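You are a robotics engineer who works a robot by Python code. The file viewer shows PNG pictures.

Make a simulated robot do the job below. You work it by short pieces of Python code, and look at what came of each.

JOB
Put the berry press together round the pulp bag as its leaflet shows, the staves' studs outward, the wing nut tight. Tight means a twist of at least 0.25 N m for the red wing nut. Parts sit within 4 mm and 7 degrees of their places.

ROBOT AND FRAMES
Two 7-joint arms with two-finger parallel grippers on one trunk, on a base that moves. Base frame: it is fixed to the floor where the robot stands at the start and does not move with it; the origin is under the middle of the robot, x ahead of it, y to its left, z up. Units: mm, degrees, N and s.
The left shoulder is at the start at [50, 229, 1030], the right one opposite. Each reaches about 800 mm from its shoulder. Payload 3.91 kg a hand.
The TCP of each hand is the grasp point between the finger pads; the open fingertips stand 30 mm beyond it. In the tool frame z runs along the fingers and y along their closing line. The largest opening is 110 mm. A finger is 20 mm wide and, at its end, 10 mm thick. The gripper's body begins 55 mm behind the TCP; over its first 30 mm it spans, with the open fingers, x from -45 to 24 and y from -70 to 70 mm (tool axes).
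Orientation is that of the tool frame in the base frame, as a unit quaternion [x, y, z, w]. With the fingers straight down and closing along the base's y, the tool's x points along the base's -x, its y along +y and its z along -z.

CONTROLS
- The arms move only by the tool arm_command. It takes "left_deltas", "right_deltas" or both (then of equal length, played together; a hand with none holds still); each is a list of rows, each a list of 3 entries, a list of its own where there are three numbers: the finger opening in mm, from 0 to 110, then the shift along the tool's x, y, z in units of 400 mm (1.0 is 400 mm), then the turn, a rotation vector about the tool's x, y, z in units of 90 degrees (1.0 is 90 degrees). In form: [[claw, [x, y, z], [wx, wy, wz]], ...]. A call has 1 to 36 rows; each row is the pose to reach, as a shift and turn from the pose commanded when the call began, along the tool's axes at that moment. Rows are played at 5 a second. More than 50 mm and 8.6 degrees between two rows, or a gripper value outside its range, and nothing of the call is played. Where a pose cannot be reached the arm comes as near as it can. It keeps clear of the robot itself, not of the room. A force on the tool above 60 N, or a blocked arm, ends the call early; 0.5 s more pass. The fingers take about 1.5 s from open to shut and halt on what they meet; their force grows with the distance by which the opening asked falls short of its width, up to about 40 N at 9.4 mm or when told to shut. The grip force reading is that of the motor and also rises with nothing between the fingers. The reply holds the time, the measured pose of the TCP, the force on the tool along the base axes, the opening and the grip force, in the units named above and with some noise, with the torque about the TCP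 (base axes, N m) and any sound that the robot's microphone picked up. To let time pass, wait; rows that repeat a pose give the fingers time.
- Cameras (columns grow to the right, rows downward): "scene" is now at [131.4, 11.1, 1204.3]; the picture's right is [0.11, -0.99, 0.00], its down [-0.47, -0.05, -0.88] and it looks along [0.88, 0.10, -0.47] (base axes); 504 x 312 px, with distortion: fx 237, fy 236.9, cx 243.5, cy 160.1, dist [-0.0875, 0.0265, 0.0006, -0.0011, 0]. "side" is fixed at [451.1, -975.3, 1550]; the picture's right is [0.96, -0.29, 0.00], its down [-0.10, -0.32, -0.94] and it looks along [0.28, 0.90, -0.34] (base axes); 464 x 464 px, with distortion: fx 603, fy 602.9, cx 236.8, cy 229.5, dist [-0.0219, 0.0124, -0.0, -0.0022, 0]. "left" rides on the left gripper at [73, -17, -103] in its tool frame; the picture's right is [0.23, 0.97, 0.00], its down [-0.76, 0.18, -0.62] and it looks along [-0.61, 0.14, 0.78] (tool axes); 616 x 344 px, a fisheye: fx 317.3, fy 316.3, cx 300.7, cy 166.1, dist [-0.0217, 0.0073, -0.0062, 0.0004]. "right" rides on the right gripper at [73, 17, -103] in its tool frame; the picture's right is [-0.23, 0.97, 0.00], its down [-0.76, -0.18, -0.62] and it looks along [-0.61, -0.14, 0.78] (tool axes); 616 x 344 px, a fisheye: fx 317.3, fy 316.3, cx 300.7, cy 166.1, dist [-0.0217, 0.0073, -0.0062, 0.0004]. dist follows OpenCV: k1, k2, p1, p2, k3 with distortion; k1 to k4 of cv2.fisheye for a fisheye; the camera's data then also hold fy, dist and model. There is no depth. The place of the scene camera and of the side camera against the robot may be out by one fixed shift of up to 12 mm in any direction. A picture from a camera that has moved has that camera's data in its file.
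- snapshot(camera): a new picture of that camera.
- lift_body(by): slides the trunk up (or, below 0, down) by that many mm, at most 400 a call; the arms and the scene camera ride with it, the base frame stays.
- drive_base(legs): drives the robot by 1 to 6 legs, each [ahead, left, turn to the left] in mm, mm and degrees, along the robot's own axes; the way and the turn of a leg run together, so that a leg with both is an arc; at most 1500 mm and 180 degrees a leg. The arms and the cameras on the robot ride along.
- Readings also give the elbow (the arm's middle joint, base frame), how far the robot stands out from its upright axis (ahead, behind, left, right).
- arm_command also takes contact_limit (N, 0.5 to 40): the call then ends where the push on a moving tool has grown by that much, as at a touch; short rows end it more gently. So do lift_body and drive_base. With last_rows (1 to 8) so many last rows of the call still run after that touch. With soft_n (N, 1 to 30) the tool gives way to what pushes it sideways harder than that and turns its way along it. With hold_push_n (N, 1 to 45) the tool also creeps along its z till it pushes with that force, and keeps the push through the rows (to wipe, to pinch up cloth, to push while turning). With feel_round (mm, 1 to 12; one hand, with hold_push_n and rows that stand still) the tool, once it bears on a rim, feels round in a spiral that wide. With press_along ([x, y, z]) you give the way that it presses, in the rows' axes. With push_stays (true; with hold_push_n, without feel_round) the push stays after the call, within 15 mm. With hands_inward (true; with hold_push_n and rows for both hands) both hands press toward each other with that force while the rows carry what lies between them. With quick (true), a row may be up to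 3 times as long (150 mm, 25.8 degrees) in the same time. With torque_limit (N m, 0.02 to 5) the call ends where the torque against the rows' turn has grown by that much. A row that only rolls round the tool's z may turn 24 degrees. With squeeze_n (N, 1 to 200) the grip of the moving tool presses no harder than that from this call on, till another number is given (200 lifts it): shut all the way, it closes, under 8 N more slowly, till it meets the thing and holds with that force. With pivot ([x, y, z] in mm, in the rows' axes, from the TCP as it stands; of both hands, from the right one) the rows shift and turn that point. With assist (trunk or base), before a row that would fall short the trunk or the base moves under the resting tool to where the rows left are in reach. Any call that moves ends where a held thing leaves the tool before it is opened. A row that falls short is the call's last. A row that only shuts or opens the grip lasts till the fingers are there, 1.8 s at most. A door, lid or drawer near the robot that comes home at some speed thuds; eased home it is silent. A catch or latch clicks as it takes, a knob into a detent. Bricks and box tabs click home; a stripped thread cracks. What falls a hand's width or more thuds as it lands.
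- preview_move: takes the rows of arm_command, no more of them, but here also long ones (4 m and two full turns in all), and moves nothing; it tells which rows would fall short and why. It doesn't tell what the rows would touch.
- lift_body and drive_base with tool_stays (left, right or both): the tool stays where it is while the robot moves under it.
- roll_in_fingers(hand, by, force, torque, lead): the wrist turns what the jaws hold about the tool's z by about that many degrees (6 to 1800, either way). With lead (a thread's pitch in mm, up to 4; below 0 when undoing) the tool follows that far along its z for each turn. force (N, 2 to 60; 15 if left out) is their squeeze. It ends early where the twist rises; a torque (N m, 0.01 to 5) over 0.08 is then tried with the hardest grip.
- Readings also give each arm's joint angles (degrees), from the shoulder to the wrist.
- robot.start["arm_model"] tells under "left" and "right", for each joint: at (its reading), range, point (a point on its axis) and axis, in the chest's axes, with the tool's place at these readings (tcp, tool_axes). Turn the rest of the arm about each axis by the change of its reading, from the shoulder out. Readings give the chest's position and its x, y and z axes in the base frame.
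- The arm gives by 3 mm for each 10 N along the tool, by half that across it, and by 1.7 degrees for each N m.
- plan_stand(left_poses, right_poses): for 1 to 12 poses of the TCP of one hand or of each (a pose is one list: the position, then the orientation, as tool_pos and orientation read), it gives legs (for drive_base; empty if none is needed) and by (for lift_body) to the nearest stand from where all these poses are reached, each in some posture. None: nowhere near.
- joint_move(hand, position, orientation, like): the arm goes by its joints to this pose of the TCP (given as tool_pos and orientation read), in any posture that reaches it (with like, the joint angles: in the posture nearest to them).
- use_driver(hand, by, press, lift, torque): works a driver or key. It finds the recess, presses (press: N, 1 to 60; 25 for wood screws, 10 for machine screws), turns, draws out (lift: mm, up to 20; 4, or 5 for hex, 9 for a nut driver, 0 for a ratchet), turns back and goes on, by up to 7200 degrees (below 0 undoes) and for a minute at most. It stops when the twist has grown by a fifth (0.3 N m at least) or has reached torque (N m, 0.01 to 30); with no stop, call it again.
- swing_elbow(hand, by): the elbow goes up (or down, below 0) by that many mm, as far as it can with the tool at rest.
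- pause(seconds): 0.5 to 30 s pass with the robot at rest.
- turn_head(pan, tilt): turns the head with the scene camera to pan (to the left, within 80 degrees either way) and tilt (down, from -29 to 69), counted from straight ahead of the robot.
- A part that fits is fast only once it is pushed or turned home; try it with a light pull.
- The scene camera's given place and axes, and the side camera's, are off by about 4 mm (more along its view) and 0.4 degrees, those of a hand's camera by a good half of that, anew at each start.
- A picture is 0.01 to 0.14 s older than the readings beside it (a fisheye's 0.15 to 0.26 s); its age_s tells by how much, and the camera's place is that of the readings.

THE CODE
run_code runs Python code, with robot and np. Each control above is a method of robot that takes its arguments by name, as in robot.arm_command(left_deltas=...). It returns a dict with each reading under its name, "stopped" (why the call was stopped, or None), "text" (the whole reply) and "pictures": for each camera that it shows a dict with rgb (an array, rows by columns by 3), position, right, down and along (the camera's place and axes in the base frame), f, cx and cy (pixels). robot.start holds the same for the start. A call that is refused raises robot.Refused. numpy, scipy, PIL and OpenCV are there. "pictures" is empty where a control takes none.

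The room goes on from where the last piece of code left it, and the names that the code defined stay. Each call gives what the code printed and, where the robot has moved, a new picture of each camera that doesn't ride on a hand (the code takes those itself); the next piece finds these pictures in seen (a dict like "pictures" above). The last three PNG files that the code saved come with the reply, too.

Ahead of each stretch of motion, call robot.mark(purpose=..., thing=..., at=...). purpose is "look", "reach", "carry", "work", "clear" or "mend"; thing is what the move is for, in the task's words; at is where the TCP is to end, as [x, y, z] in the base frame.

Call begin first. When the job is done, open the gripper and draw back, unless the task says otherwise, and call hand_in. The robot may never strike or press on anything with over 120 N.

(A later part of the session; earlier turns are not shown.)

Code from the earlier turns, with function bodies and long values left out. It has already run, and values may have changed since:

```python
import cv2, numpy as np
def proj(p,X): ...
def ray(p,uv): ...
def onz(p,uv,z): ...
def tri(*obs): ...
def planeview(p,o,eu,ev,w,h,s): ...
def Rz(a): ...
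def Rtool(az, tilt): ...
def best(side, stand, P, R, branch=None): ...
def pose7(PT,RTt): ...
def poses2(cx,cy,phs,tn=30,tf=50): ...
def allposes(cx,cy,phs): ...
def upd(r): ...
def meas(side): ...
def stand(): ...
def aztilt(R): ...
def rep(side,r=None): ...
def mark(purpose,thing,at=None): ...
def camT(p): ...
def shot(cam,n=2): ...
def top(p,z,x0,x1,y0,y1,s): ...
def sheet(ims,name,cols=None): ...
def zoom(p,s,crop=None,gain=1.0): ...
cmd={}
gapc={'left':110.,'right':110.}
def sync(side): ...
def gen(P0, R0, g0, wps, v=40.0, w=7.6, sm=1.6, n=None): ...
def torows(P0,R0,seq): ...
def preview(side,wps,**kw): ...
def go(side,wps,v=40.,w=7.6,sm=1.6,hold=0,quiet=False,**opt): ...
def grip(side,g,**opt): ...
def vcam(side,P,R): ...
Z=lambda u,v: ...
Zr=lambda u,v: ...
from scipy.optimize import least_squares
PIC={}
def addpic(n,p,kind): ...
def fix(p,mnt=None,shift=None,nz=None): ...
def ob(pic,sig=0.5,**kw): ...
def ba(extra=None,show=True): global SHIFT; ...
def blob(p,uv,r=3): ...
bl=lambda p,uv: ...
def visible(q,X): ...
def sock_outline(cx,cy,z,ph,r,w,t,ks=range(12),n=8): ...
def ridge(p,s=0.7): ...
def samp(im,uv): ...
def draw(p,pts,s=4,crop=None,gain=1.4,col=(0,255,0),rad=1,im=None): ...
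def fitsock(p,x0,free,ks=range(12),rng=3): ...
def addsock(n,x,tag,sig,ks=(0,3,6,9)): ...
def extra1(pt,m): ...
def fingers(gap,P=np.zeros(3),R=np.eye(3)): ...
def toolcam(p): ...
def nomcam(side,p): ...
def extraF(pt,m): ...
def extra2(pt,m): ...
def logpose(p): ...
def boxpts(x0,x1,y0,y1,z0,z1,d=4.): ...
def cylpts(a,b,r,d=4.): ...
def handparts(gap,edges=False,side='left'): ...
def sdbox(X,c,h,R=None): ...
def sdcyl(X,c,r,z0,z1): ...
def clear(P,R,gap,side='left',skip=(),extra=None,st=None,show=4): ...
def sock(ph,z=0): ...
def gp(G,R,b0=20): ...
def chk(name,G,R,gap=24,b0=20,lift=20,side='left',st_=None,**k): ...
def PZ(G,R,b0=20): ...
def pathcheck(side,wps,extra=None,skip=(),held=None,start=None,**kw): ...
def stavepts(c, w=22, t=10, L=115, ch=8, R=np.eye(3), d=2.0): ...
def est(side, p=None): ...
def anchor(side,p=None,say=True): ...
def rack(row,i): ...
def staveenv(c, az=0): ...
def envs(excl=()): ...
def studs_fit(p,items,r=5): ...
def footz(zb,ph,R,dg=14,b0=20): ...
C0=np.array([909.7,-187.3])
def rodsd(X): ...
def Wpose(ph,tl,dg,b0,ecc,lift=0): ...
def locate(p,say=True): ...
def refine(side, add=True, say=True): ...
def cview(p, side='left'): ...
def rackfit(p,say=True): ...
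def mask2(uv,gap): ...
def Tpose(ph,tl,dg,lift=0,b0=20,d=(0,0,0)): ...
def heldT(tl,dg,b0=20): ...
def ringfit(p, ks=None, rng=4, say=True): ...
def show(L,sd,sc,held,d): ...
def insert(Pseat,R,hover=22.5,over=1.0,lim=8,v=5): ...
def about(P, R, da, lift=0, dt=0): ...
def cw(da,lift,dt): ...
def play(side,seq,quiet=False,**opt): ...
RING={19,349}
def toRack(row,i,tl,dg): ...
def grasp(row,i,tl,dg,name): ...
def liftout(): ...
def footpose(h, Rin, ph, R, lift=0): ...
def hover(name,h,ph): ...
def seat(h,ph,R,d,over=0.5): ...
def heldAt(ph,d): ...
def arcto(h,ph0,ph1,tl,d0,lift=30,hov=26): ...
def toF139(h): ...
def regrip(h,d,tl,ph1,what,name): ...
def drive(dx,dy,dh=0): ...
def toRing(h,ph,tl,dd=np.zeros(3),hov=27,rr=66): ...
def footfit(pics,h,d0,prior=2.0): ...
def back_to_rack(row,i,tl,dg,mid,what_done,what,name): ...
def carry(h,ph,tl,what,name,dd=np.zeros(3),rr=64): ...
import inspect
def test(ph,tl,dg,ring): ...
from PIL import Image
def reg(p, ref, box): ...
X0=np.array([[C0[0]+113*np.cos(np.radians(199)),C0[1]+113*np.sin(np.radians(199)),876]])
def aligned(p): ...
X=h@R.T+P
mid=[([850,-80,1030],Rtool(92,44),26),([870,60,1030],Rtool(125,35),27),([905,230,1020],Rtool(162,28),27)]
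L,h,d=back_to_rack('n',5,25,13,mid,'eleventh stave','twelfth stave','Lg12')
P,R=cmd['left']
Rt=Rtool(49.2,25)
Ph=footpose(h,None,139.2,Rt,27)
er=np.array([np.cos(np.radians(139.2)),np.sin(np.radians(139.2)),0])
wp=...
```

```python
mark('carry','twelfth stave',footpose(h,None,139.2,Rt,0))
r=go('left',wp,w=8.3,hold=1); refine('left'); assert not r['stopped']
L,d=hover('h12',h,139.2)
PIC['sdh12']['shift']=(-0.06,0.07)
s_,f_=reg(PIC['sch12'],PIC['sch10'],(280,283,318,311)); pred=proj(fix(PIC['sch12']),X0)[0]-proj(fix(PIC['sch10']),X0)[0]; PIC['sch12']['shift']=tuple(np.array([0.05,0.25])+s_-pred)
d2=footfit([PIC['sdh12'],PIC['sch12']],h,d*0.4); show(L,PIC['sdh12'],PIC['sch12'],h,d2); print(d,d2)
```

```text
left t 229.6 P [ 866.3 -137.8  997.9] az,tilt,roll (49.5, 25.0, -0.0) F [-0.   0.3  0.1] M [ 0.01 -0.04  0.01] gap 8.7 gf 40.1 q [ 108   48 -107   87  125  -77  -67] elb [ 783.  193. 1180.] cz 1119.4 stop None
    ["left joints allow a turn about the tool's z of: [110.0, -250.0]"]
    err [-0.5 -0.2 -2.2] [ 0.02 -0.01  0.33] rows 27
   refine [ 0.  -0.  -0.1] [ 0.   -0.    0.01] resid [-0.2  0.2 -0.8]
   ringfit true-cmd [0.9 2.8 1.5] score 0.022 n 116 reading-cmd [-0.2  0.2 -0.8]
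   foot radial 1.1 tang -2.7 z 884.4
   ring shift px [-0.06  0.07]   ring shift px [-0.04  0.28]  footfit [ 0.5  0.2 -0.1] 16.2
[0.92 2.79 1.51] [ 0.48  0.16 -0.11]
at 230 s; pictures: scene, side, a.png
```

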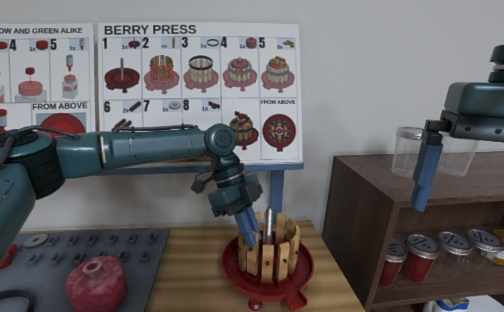

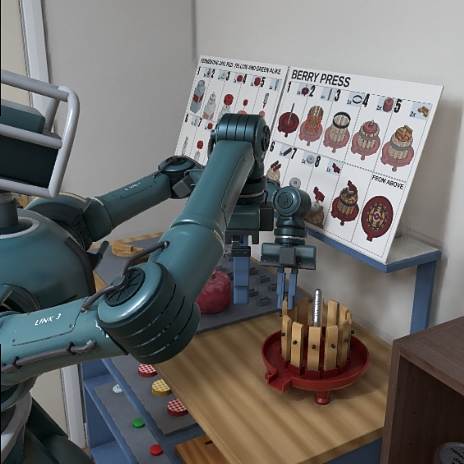

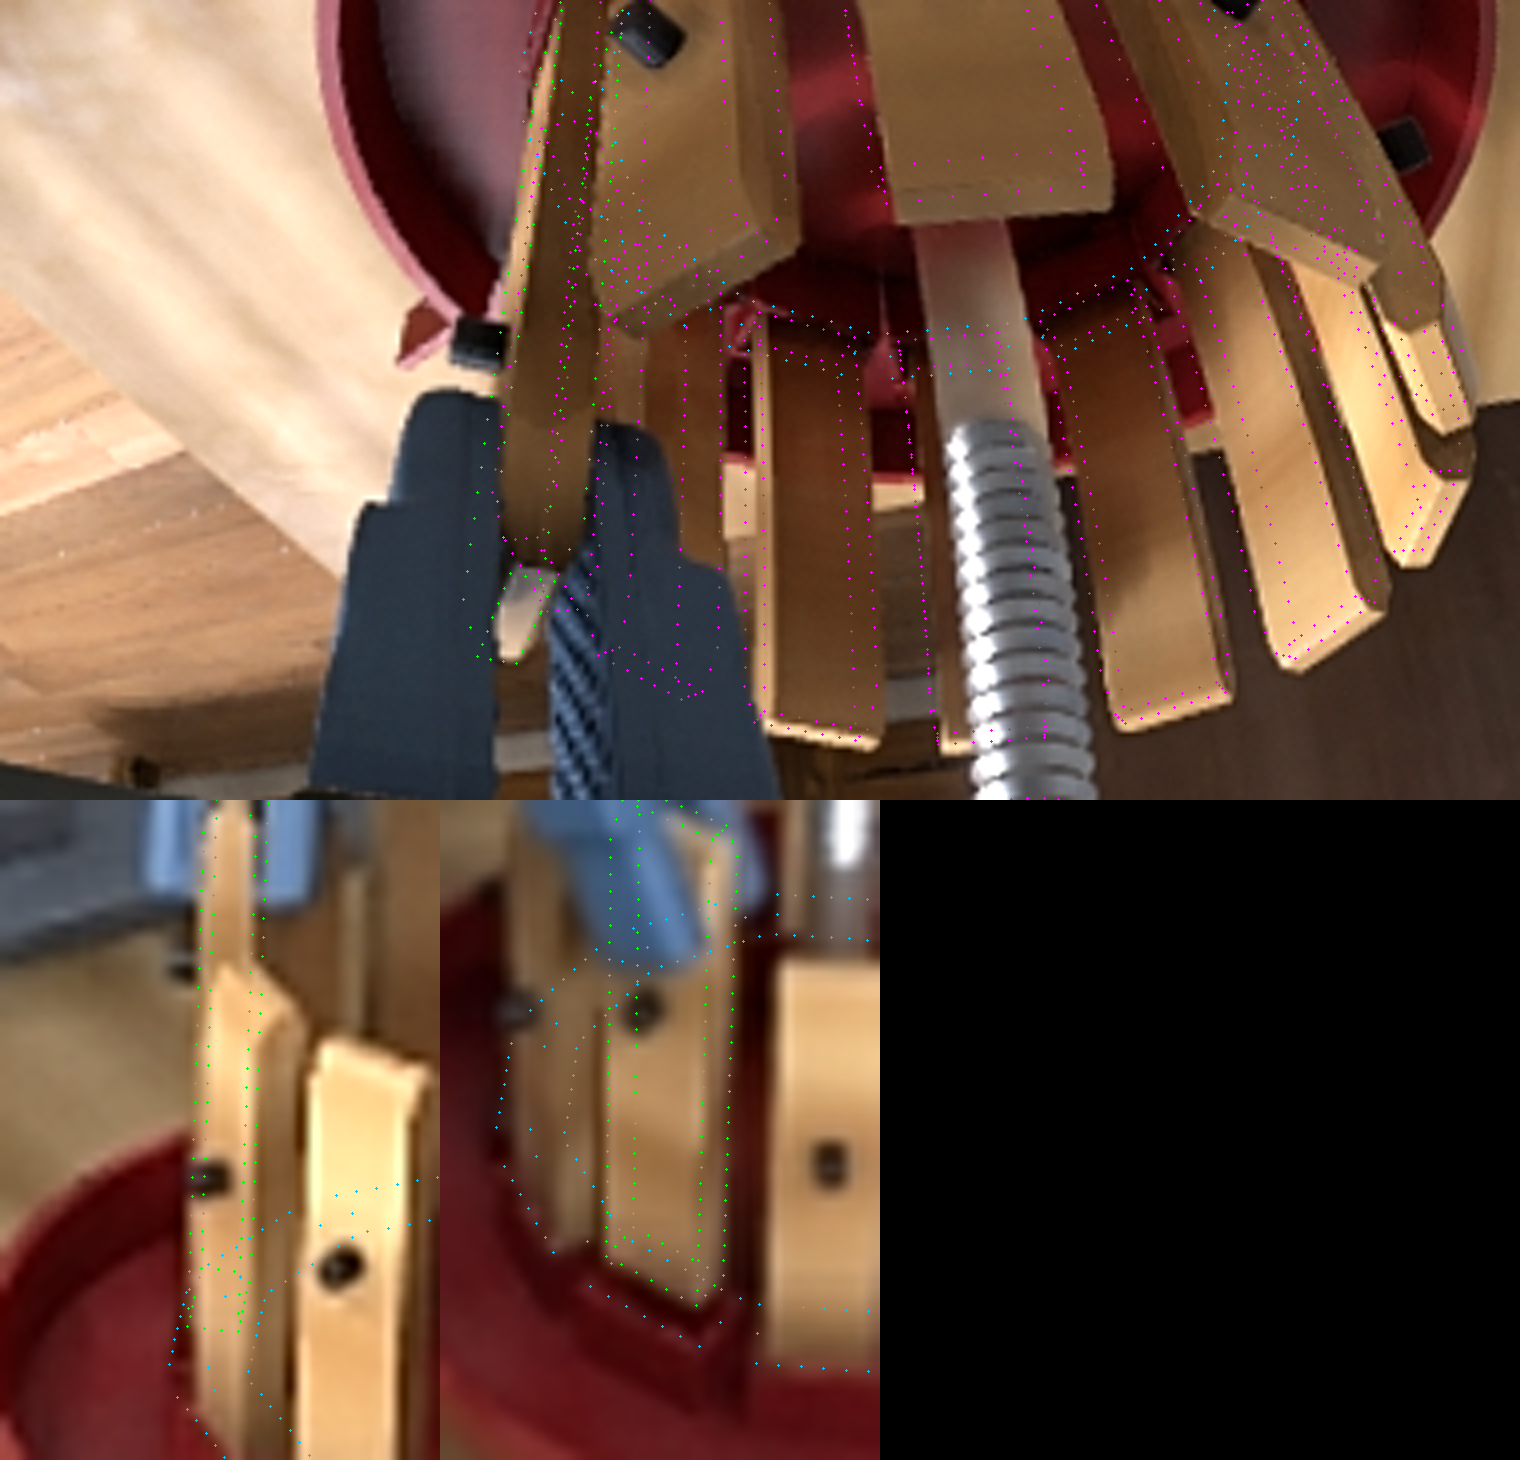

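```python
r=seat(h,139.2,Rt,np.array([0.2,0.9,0.0]))
P,R=cmd['left']; X=h@R.T+P; print(X[:,2].min(),X[:,2].max())
```

```text
left t 231.2 P [ 867.3 -139.1  975.1] az,tilt,roll (49.5, 24.8, -0.0) F [-0.   0.7  3.3] M [0.08 0.03 0.01] gap 8.7 gf 40.2 q [ 105   48 -107   88  123  -74  -67] elb [ 786.  190. 1172.] cz 1119.4 stop None
855.496045534767 967.5033784198185
at 231 s; pictures: scene, side
```

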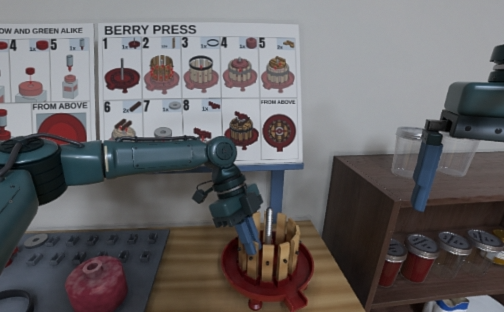

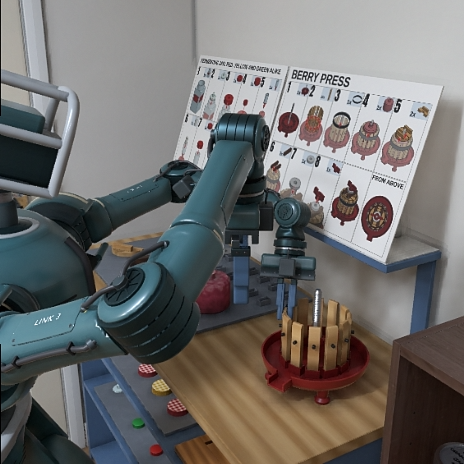

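```python
RING.add(139); print(list(PIC))
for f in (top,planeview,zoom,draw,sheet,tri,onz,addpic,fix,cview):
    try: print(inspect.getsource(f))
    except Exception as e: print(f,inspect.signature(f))
Image.fromarray(PIC['L1']['rgb']).resize((1540,860),Image.LANCZOS).save('a.png')
Image.fromarray(PIC['L7']['rgb']).resize((1540,860),Image.LANCZOS).save('b.png')
Image.fromarray(PIC['L2']['rgb']).resize((1540,860),Image.LANCZOS).save('c.png')
```

```text
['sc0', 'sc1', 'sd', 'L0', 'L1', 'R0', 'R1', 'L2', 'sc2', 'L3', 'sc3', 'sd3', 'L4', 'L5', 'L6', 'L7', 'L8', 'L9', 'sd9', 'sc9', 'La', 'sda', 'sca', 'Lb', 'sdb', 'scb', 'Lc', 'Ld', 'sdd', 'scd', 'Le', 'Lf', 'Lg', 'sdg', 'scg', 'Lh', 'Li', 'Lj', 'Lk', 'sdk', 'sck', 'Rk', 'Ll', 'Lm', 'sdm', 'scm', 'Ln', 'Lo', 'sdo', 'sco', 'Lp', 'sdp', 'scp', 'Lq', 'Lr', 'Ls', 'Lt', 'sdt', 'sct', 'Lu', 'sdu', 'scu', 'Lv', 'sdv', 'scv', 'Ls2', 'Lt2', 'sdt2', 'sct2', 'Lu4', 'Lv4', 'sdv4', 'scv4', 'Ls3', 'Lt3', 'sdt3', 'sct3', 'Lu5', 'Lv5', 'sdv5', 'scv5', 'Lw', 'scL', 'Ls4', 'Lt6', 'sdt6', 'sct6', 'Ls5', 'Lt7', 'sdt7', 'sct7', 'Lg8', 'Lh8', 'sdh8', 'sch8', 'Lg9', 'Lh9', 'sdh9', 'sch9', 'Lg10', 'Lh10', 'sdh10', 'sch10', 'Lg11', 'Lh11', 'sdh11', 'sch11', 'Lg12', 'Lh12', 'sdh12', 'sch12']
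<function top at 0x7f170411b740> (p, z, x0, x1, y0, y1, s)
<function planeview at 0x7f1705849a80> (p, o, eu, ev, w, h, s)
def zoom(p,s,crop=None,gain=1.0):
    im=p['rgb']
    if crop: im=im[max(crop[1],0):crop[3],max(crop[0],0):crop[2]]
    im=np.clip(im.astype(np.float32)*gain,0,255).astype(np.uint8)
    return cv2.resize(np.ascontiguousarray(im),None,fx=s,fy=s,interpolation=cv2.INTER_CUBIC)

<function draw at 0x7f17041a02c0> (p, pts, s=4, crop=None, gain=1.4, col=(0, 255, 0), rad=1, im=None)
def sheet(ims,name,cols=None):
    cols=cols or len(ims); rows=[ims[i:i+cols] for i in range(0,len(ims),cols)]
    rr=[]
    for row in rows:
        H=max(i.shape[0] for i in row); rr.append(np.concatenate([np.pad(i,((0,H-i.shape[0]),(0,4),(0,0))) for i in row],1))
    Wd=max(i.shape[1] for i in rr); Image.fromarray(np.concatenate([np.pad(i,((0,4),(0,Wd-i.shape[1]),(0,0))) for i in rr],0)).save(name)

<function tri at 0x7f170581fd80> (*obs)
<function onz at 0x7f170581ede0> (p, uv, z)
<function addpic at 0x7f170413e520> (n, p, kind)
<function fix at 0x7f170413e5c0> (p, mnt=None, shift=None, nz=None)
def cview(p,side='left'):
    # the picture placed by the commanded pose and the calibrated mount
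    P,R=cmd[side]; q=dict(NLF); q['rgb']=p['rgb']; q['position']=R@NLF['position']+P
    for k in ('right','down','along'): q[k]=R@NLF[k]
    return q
at 231 s; pictures: a.png, b.png, c.png
```

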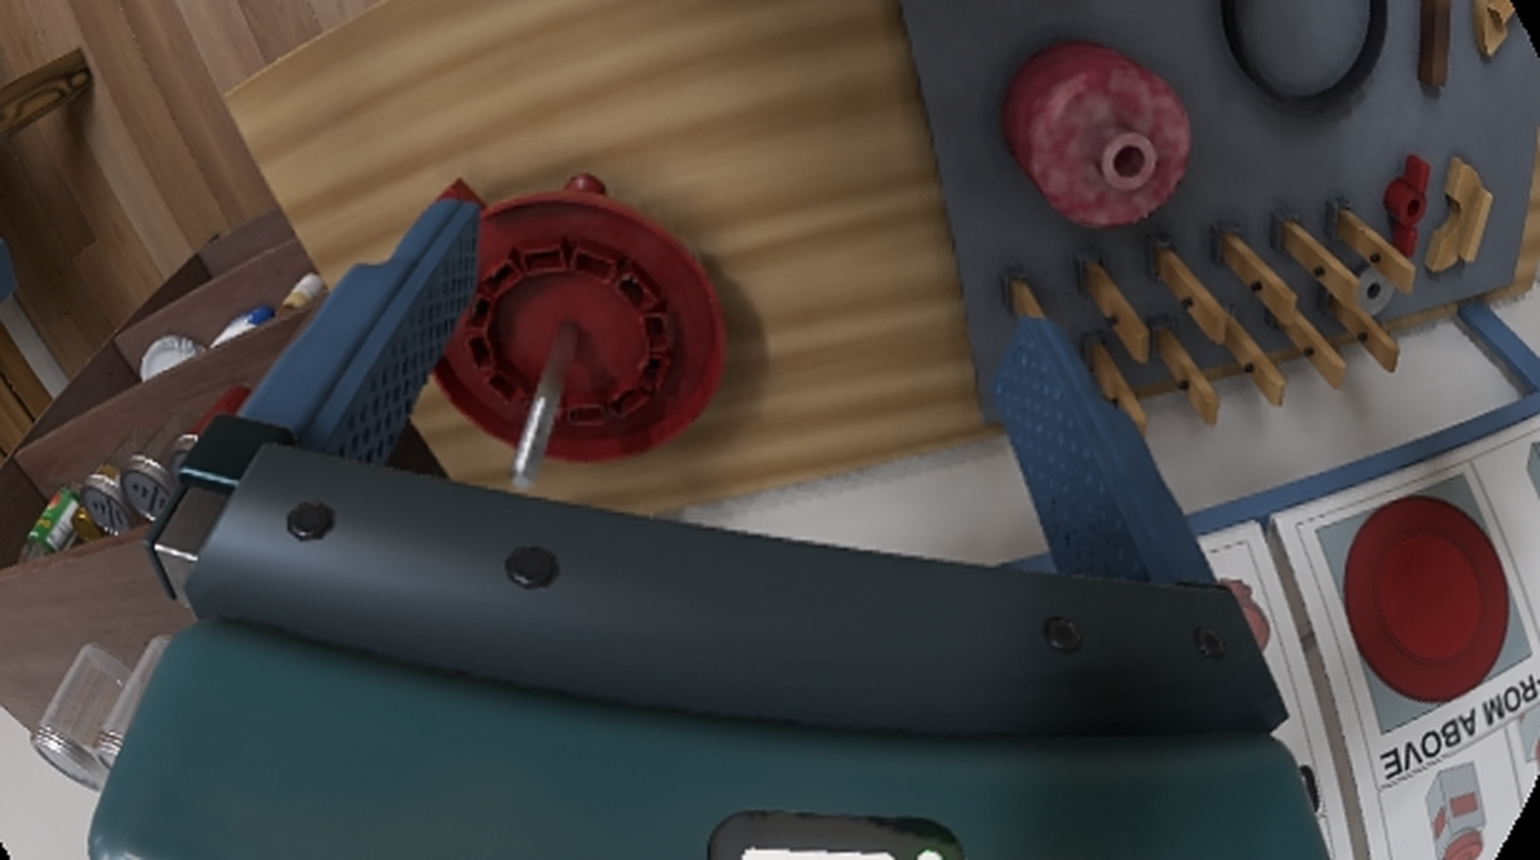

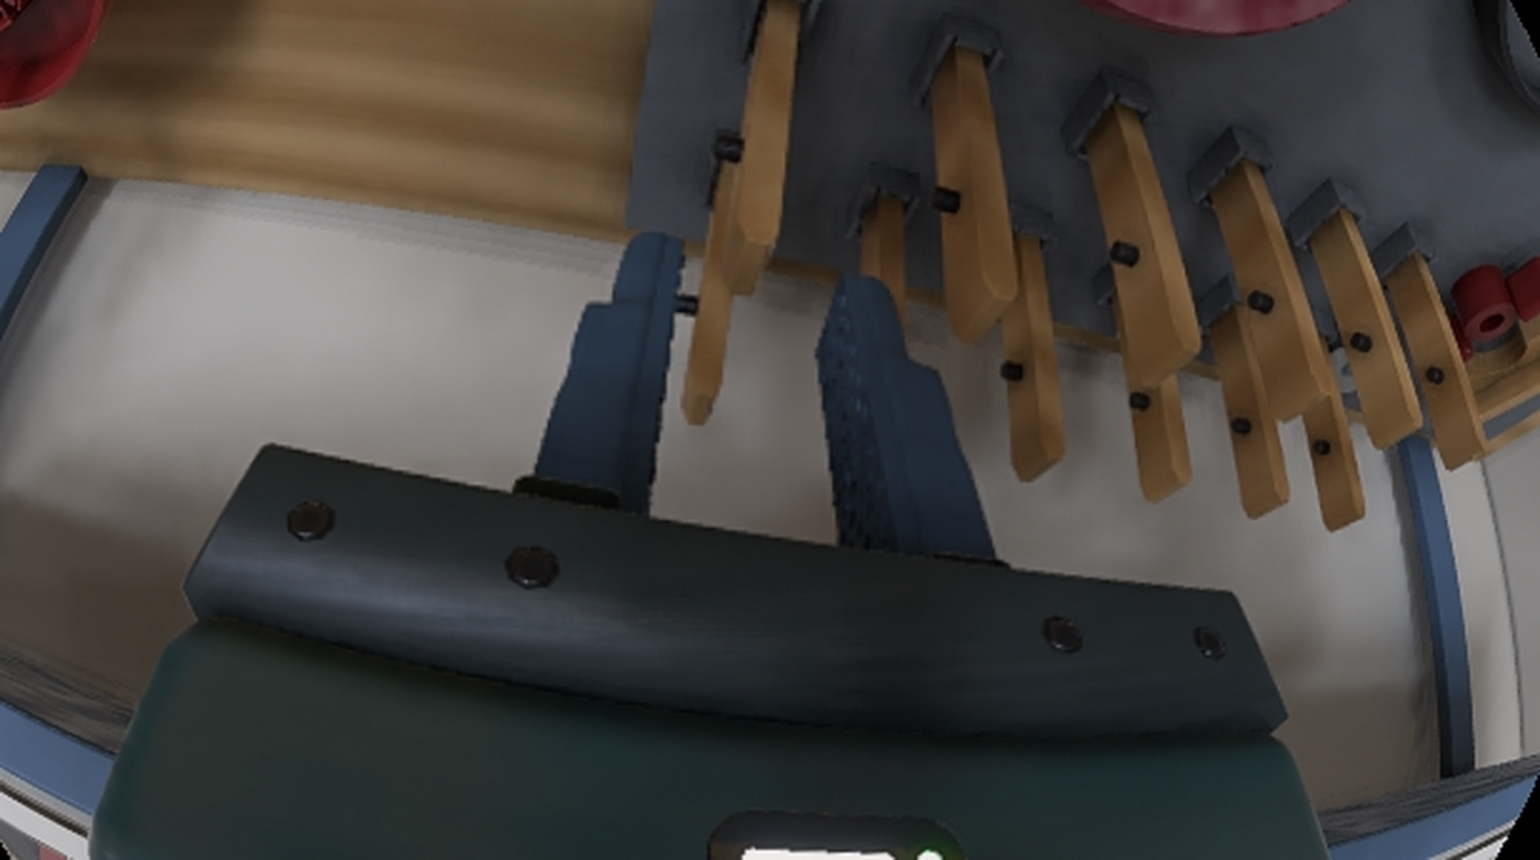

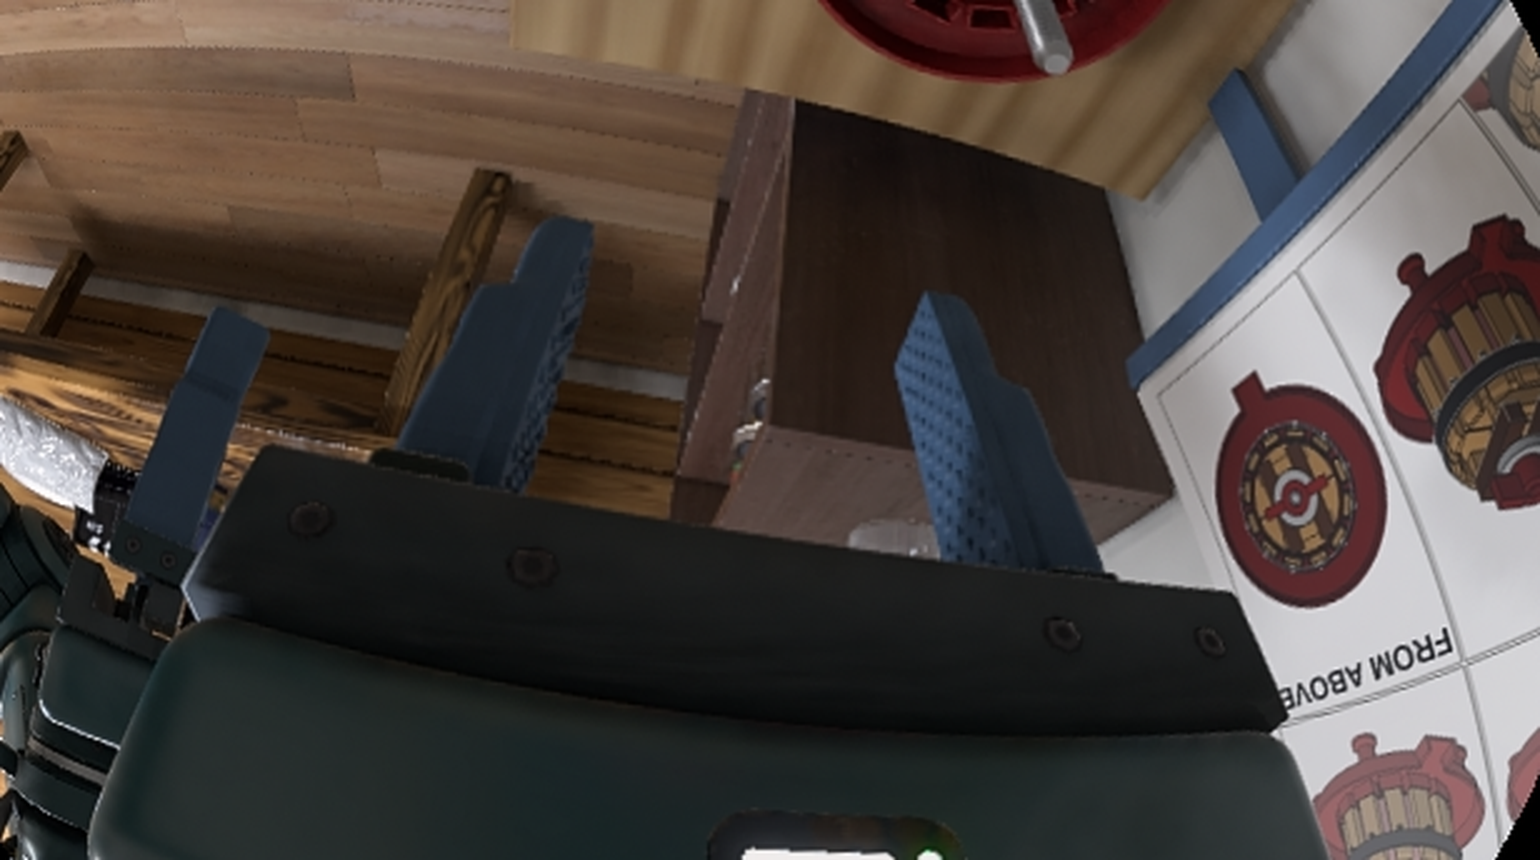

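```python
sheet([zoom(PIC['scL'],3,None,1.5)],'a.png')
s=shot('scene',8)
sheet([zoom(s,7,(98,20,305,170),1.1)],'b.png')
s=shot('side',8)
sheet([zoom(s,8,(265,70,440,262),1.0)],'c.png')
```

```text
at 231 s; pictures: a.png, b.png, c.png
```

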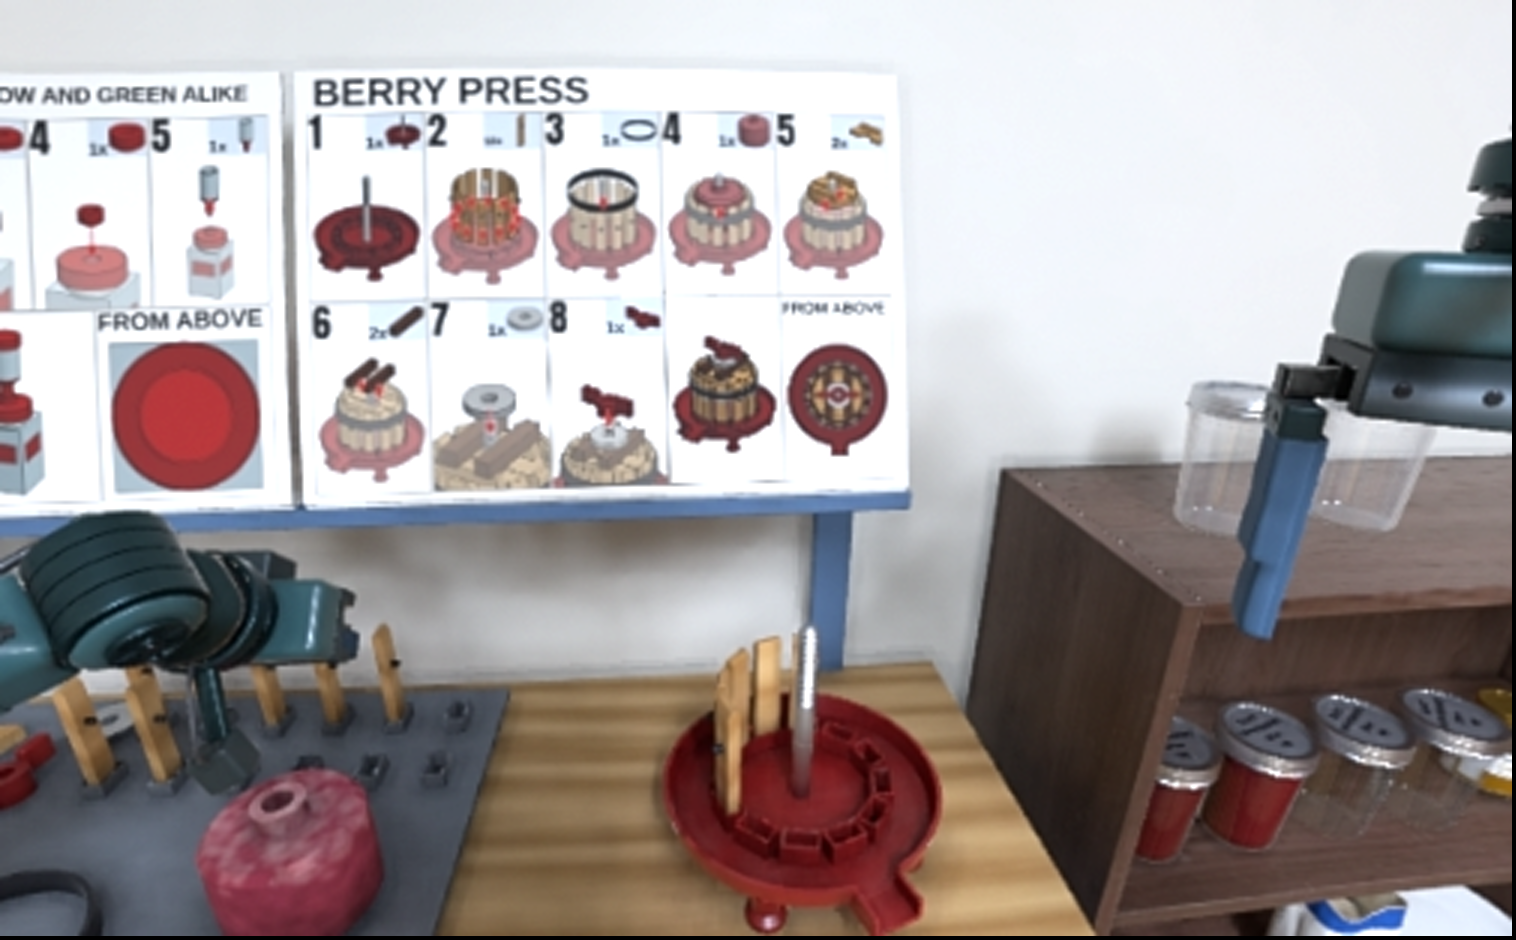

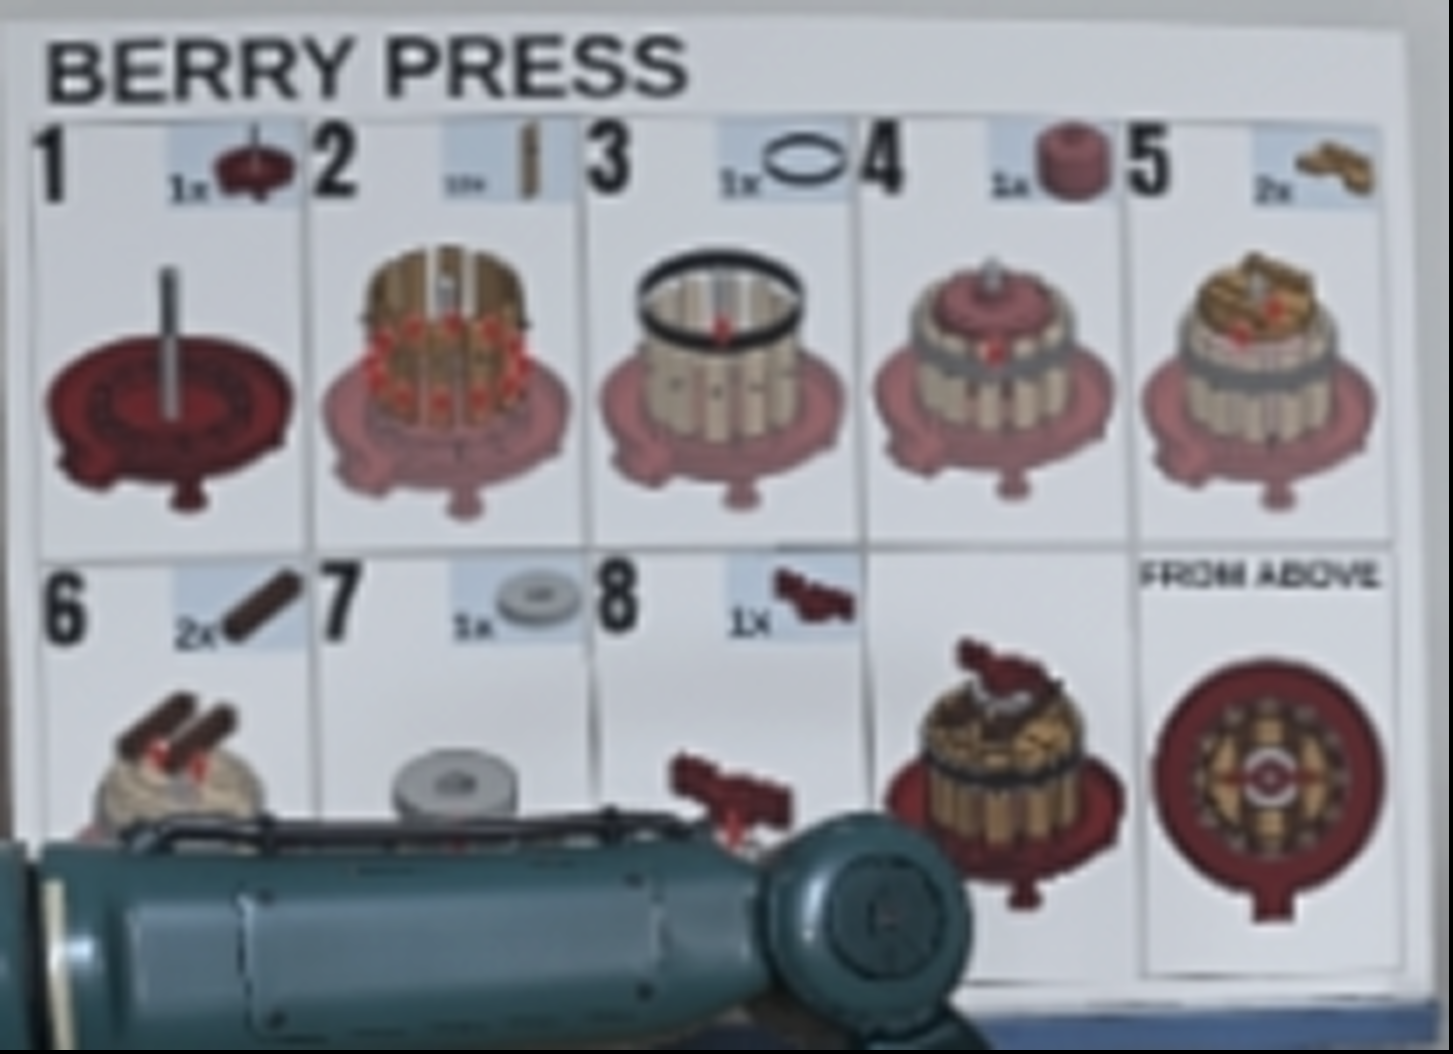

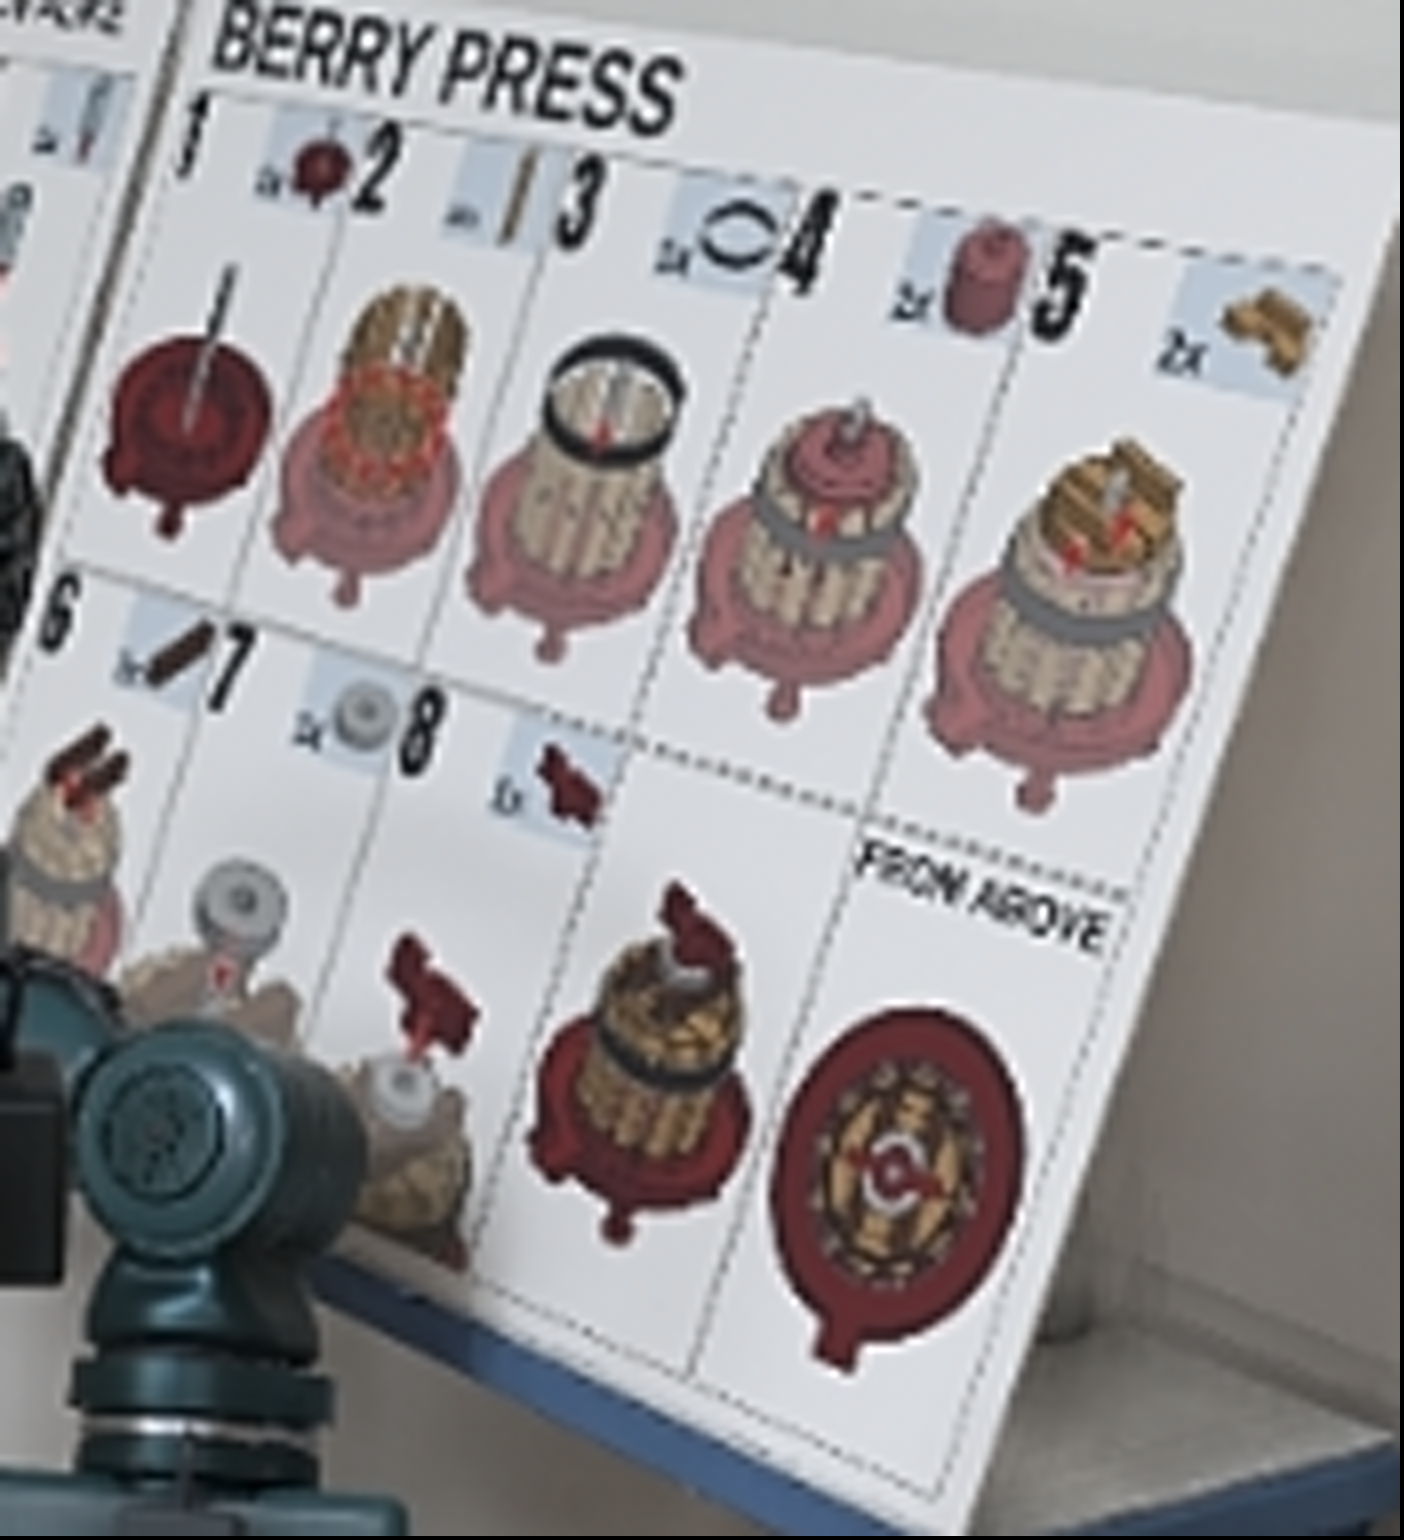

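```python
def circ(c,r,z,n=90,a0=0,a1=360):
    a=np.radians(np.linspace(a0,a1,n)); return np.c_[c[0]+r*np.cos(a),c[1]+r*np.sin(a),np.full(n,z)]
def hooppts(c,ro,ri,z0,z1,n=90): return np.concatenate([circ(c,ro,z0,n),circ(c,ro,z1,n),circ(c,ri,z1,n),circ(c,ri,z0,n)])
X=hooppts((810,395),75,72,825,843,60); ims=[]
for k in PIC:
    try: q=fix(PIC[k]); uv=proj(q,X)
    except Exception as e: continue
    H,Wd=q['rgb'].shape[:2]; ins=((uv[:,0]>0)&(uv[:,0]<Wd)&(uv[:,1]>0)&(uv[:,1]<H)&((X-q['position'])@q['along']>0)).mean()
    if ins>0.3 and not k.startswith('sd'): print(k,round(ins,2),np.linalg.norm(q['position']-[810,395,830]).round(),end=' | ')
for k,s in (('L0',5),('L1',5),('sc0',8),('sc1',8)):
    q=fix(PIC[k]); uv=proj(q,X); cr=(max(int(uv[:,0].min()-8),0),max(int(uv[:,1].min()-8),0),int(uv[:,0].max()+8),int(uv[:,1].max()+8))
    try: ims.append(draw(q,X,s,cr,2.2))
    except Exception as e: print(k,e)
sheet(ims,'a.png',2)
```

```text
sc0 1.0 875.0 | sc1 0.43 727.0 | L0 1.0 696.0 | L1 0.57 642.0 | R0 0.47 836.0 | sc2 0.43 727.0 | sc3 0.43 726.0 | sc9 0.42 729.0 | La 0.52 741.0 | sca 0.42 728.0 | Lb 0.5 731.0 | scb 0.42 728.0 | Lc 0.5 731.0 | scd 0.43 727.0 | Lg 0.42 666.0 | scg 0.43 727.0 | Lh 0.38 658.0 | sck 0.42 728.0 | scm 0.43 727.0 | sco 0.43 726.0 | scp 0.43 726.0 | sct 0.42 728.0 | scu 0.43 726.0 | scv 0.43 726.0 | sct2 0.43 727.0 | scv4 0.43 727.0 | sct3 0.43 726.0 | scv5 0.43 726.0 | Lt6 1.0 768.0 |
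at 231 s; pictures: a.png
```

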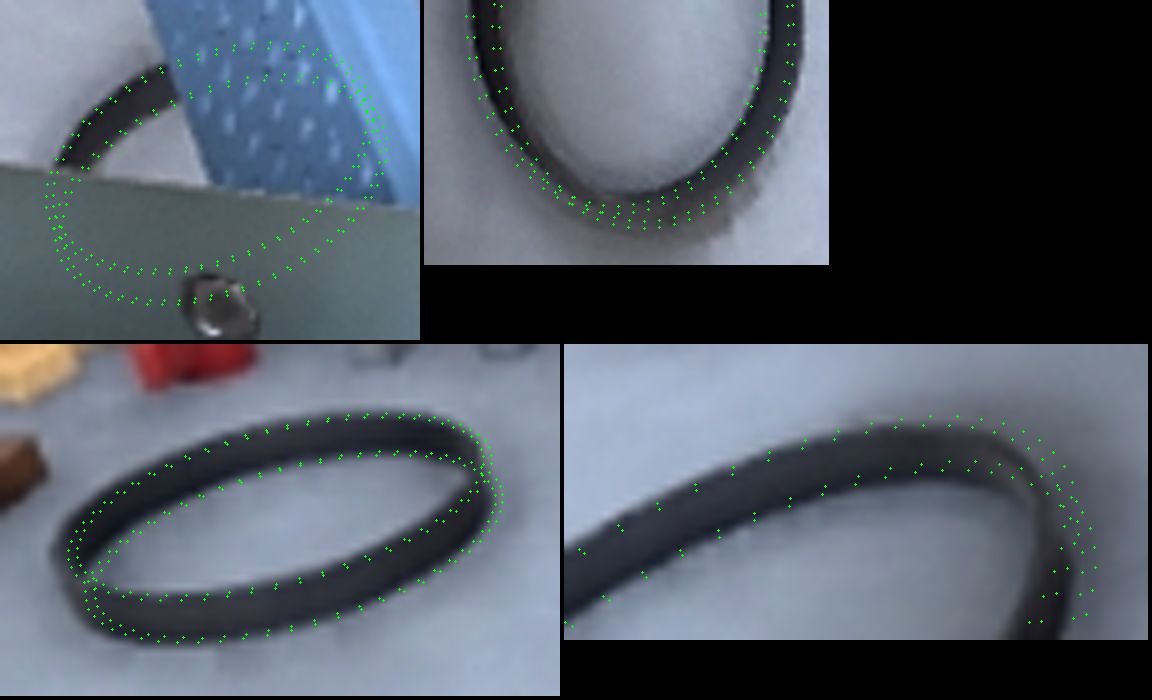

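```python
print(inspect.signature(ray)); q=fix(PIC['sc0']); print(ray(q,np.array([[10,10],[20,20.]])))
def hoopsd(o,D,c,ro,ri,z0,z1):
    t0=(z0-o[2])/D[:,2]; t1=(z1-o[2])/D[:,2]; A=o[:2]+D[:,:2]*t0[:,None]-c; B=o[:2]+D[:,:2]*t1[:,None]-c; E=B-A
    u=np.clip(-(A*E).sum(1)/np.maximum((E*E).sum(1),1e-9),0,1); rmin=np.linalg.norm(A+u[:,None]*E,axis=1); rmax=np.maximum(np.linalg.norm(A,axis=1),np.linalg.norm(B,axis=1))
    return np.minimum(ro-rmin,rmax-ri)
def hoopfit(qs,x0,free,band=7,masks=None,say=True):
    x0=np.array(x0,float); items=[]
    for j,q in enumerate(qs):
        H,Wd=q['rgb'].shape[:2]; yy,xx=np.mgrid[0:H,0:Wd]; uv=np.c_[xx.ravel(),yy.ravel()].astype(float); D=ray(q,uv); o=q['position']
        sd=hoopsd(o,D,x0[:2],x0[2],x0[2]-x0[3],x0[4],x0[4]+x0[5]); m=(sd>-band)&(D[:,2]<-0.05)
        if masks and masks[j] is not None: m&=masks[j].ravel()
        g=q['rgb'].astype(float).mean(2).ravel()[m]; lo,hi=np.percentile(g,[15,80]); g=np.clip((hi-g)/(hi-lo),0,1); g=np.clip((g-0.55)*3+0.5,0,1)
        px=np.linalg.norm(o-[*x0[:2],x0[4]])/q['f']; items.append((o,D[m],g,px))
    def f(y):
        x=x0.copy(); x[free]=y
        return np.concatenate([1/(1+np.exp(-np.clip(hoopsd(o,D,x[:2],x[2],x[2]-x[3],x[4],x[4]+x[5])/(0.35*px),-30,30)))-g for o,D,g,px in items])
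    r=least_squares(f,x0[free],loss='soft_l1',f_scale=0.3); x=x0.copy(); x[free]=r.x
    if say: print('hoop',x.round(1),'rms',np.sqrt((r.fun**2).mean()).round(3))
    return x
for ks in (['sc0'],['sc1'],['L1'],['sc0','sc1','L1']):
    x=hoopfit([fix(PIC[k]) for k in ks],[807,400,76,4,825,18],[0,1,2,3,5])
```

```text
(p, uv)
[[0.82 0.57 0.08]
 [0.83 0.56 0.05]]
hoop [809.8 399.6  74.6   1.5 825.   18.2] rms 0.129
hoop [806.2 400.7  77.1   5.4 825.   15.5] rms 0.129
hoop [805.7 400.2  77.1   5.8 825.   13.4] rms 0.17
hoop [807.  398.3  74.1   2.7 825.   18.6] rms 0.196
at 231 s; pictures: none, as the robot has not moved
```

```python
HC=np.array([807.5,400.]); P,R=cmd['left']
for az in (80,90,100,110):
    Rh=Rtool(az,0); ph=np.radians(az+90); G=np.r_[HC+74*np.array([np.cos(ph),np.sin(ph)]),834]
    print(az,int(best('left',stand(),gp(G,Rh,30),Rh,branch=-1)[0]),int(best('left',stand(),gp(np.r_[C0[:2]+74*np.array([np.cos(ph),np.sin(ph)]),969],Rh,30),Rh,branch=-1)[0]))
Rh=Rtool(94.2,0); ph=np.radians(184.2); G=np.r_[HC+74*np.array([np.cos(ph),np.sin(ph)]),834]
wp=[(P-38*R[:,2],R,22,18),([850,-30,1035],Rtool(60,18),26),([785,200,1015],Rtool(80,7),28),(gp(G+[0,0,55],Rh,30),Rh,30)]
g0=gapc['left']; gapc['left']=20
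seq=pathcheck('left',wp,extra=envs(),w=8.3); pv=preview('left',wp,w=8.3); gapc['left']=g0
```

```text
80 18 33
90 17 32
100 17 32
110 18 32
18 rows; clear [(3.5, ('fing', 's109'), 0), (4.7, ('fing', 's139'), 0), (10.4, ('fing', 's169'), 0), (23.1, ('body', 'rod'), 0), (24.8, ('fing', 's79'), 2)] marg 12 12
18 rows: every row is in reach
at 231 s; pictures: scene, side
```

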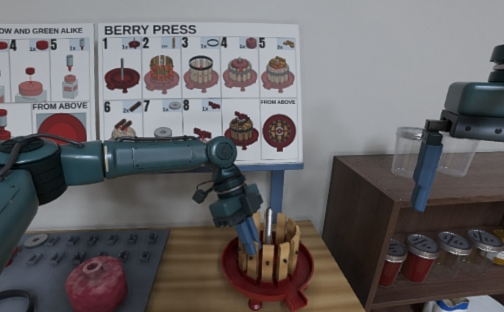

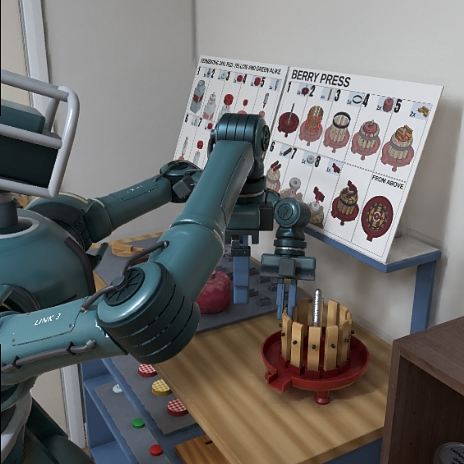

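```python
mark('clear','twelfth stave',wp[0][0]); r=grip('left',20,quiet=True)
mark('reach','hoop',gp(G,Rh,30))
r=go('left',wp,w=8.3,hold=1); refine('left')
L=addpic('Lo1',shot('left',4),'left'); addpic('sdo1',shot('side',4),'side'); addpic('sco1',shot('scene',4),'scene')
q=cview(L); X=hooppts(HC,76,72,825,842,90)
sheet([draw(q,X,2.5,None,1.6)],'a.png'); sheet([zoom(PIC['sdo1'],8,(255,280,380,410),1.2),zoom(PIC['sco1'],9,(215,200,320,312),1.3)],'b.png')
```

```text
left t 235.9 P [732.3 395.9 919.2] az,tilt,roll (94.0, 0.2, 0.2) F [0.3 0.9 0.4] M [-0.03 -0.   -0.05] gap 28.6 gf 0.2 q [ 93 135 -93 112  88 -90 -79] elb [ 430.  413. 1104.] cz 1118.4 stop None
    ["left joints allow a turn about the tool's z of: [90.0, -250.0]"]
    err [-1.4  1.3  0.2] [-0.01 -0.16 -0.17] rows 19
   refine [-0.1  0.1 -0.1] [-0.   -0.01 -0.  ] resid [-1.2  1.5 -0.3]
at 236 s; pictures: scene, side, a.png, b.png
```

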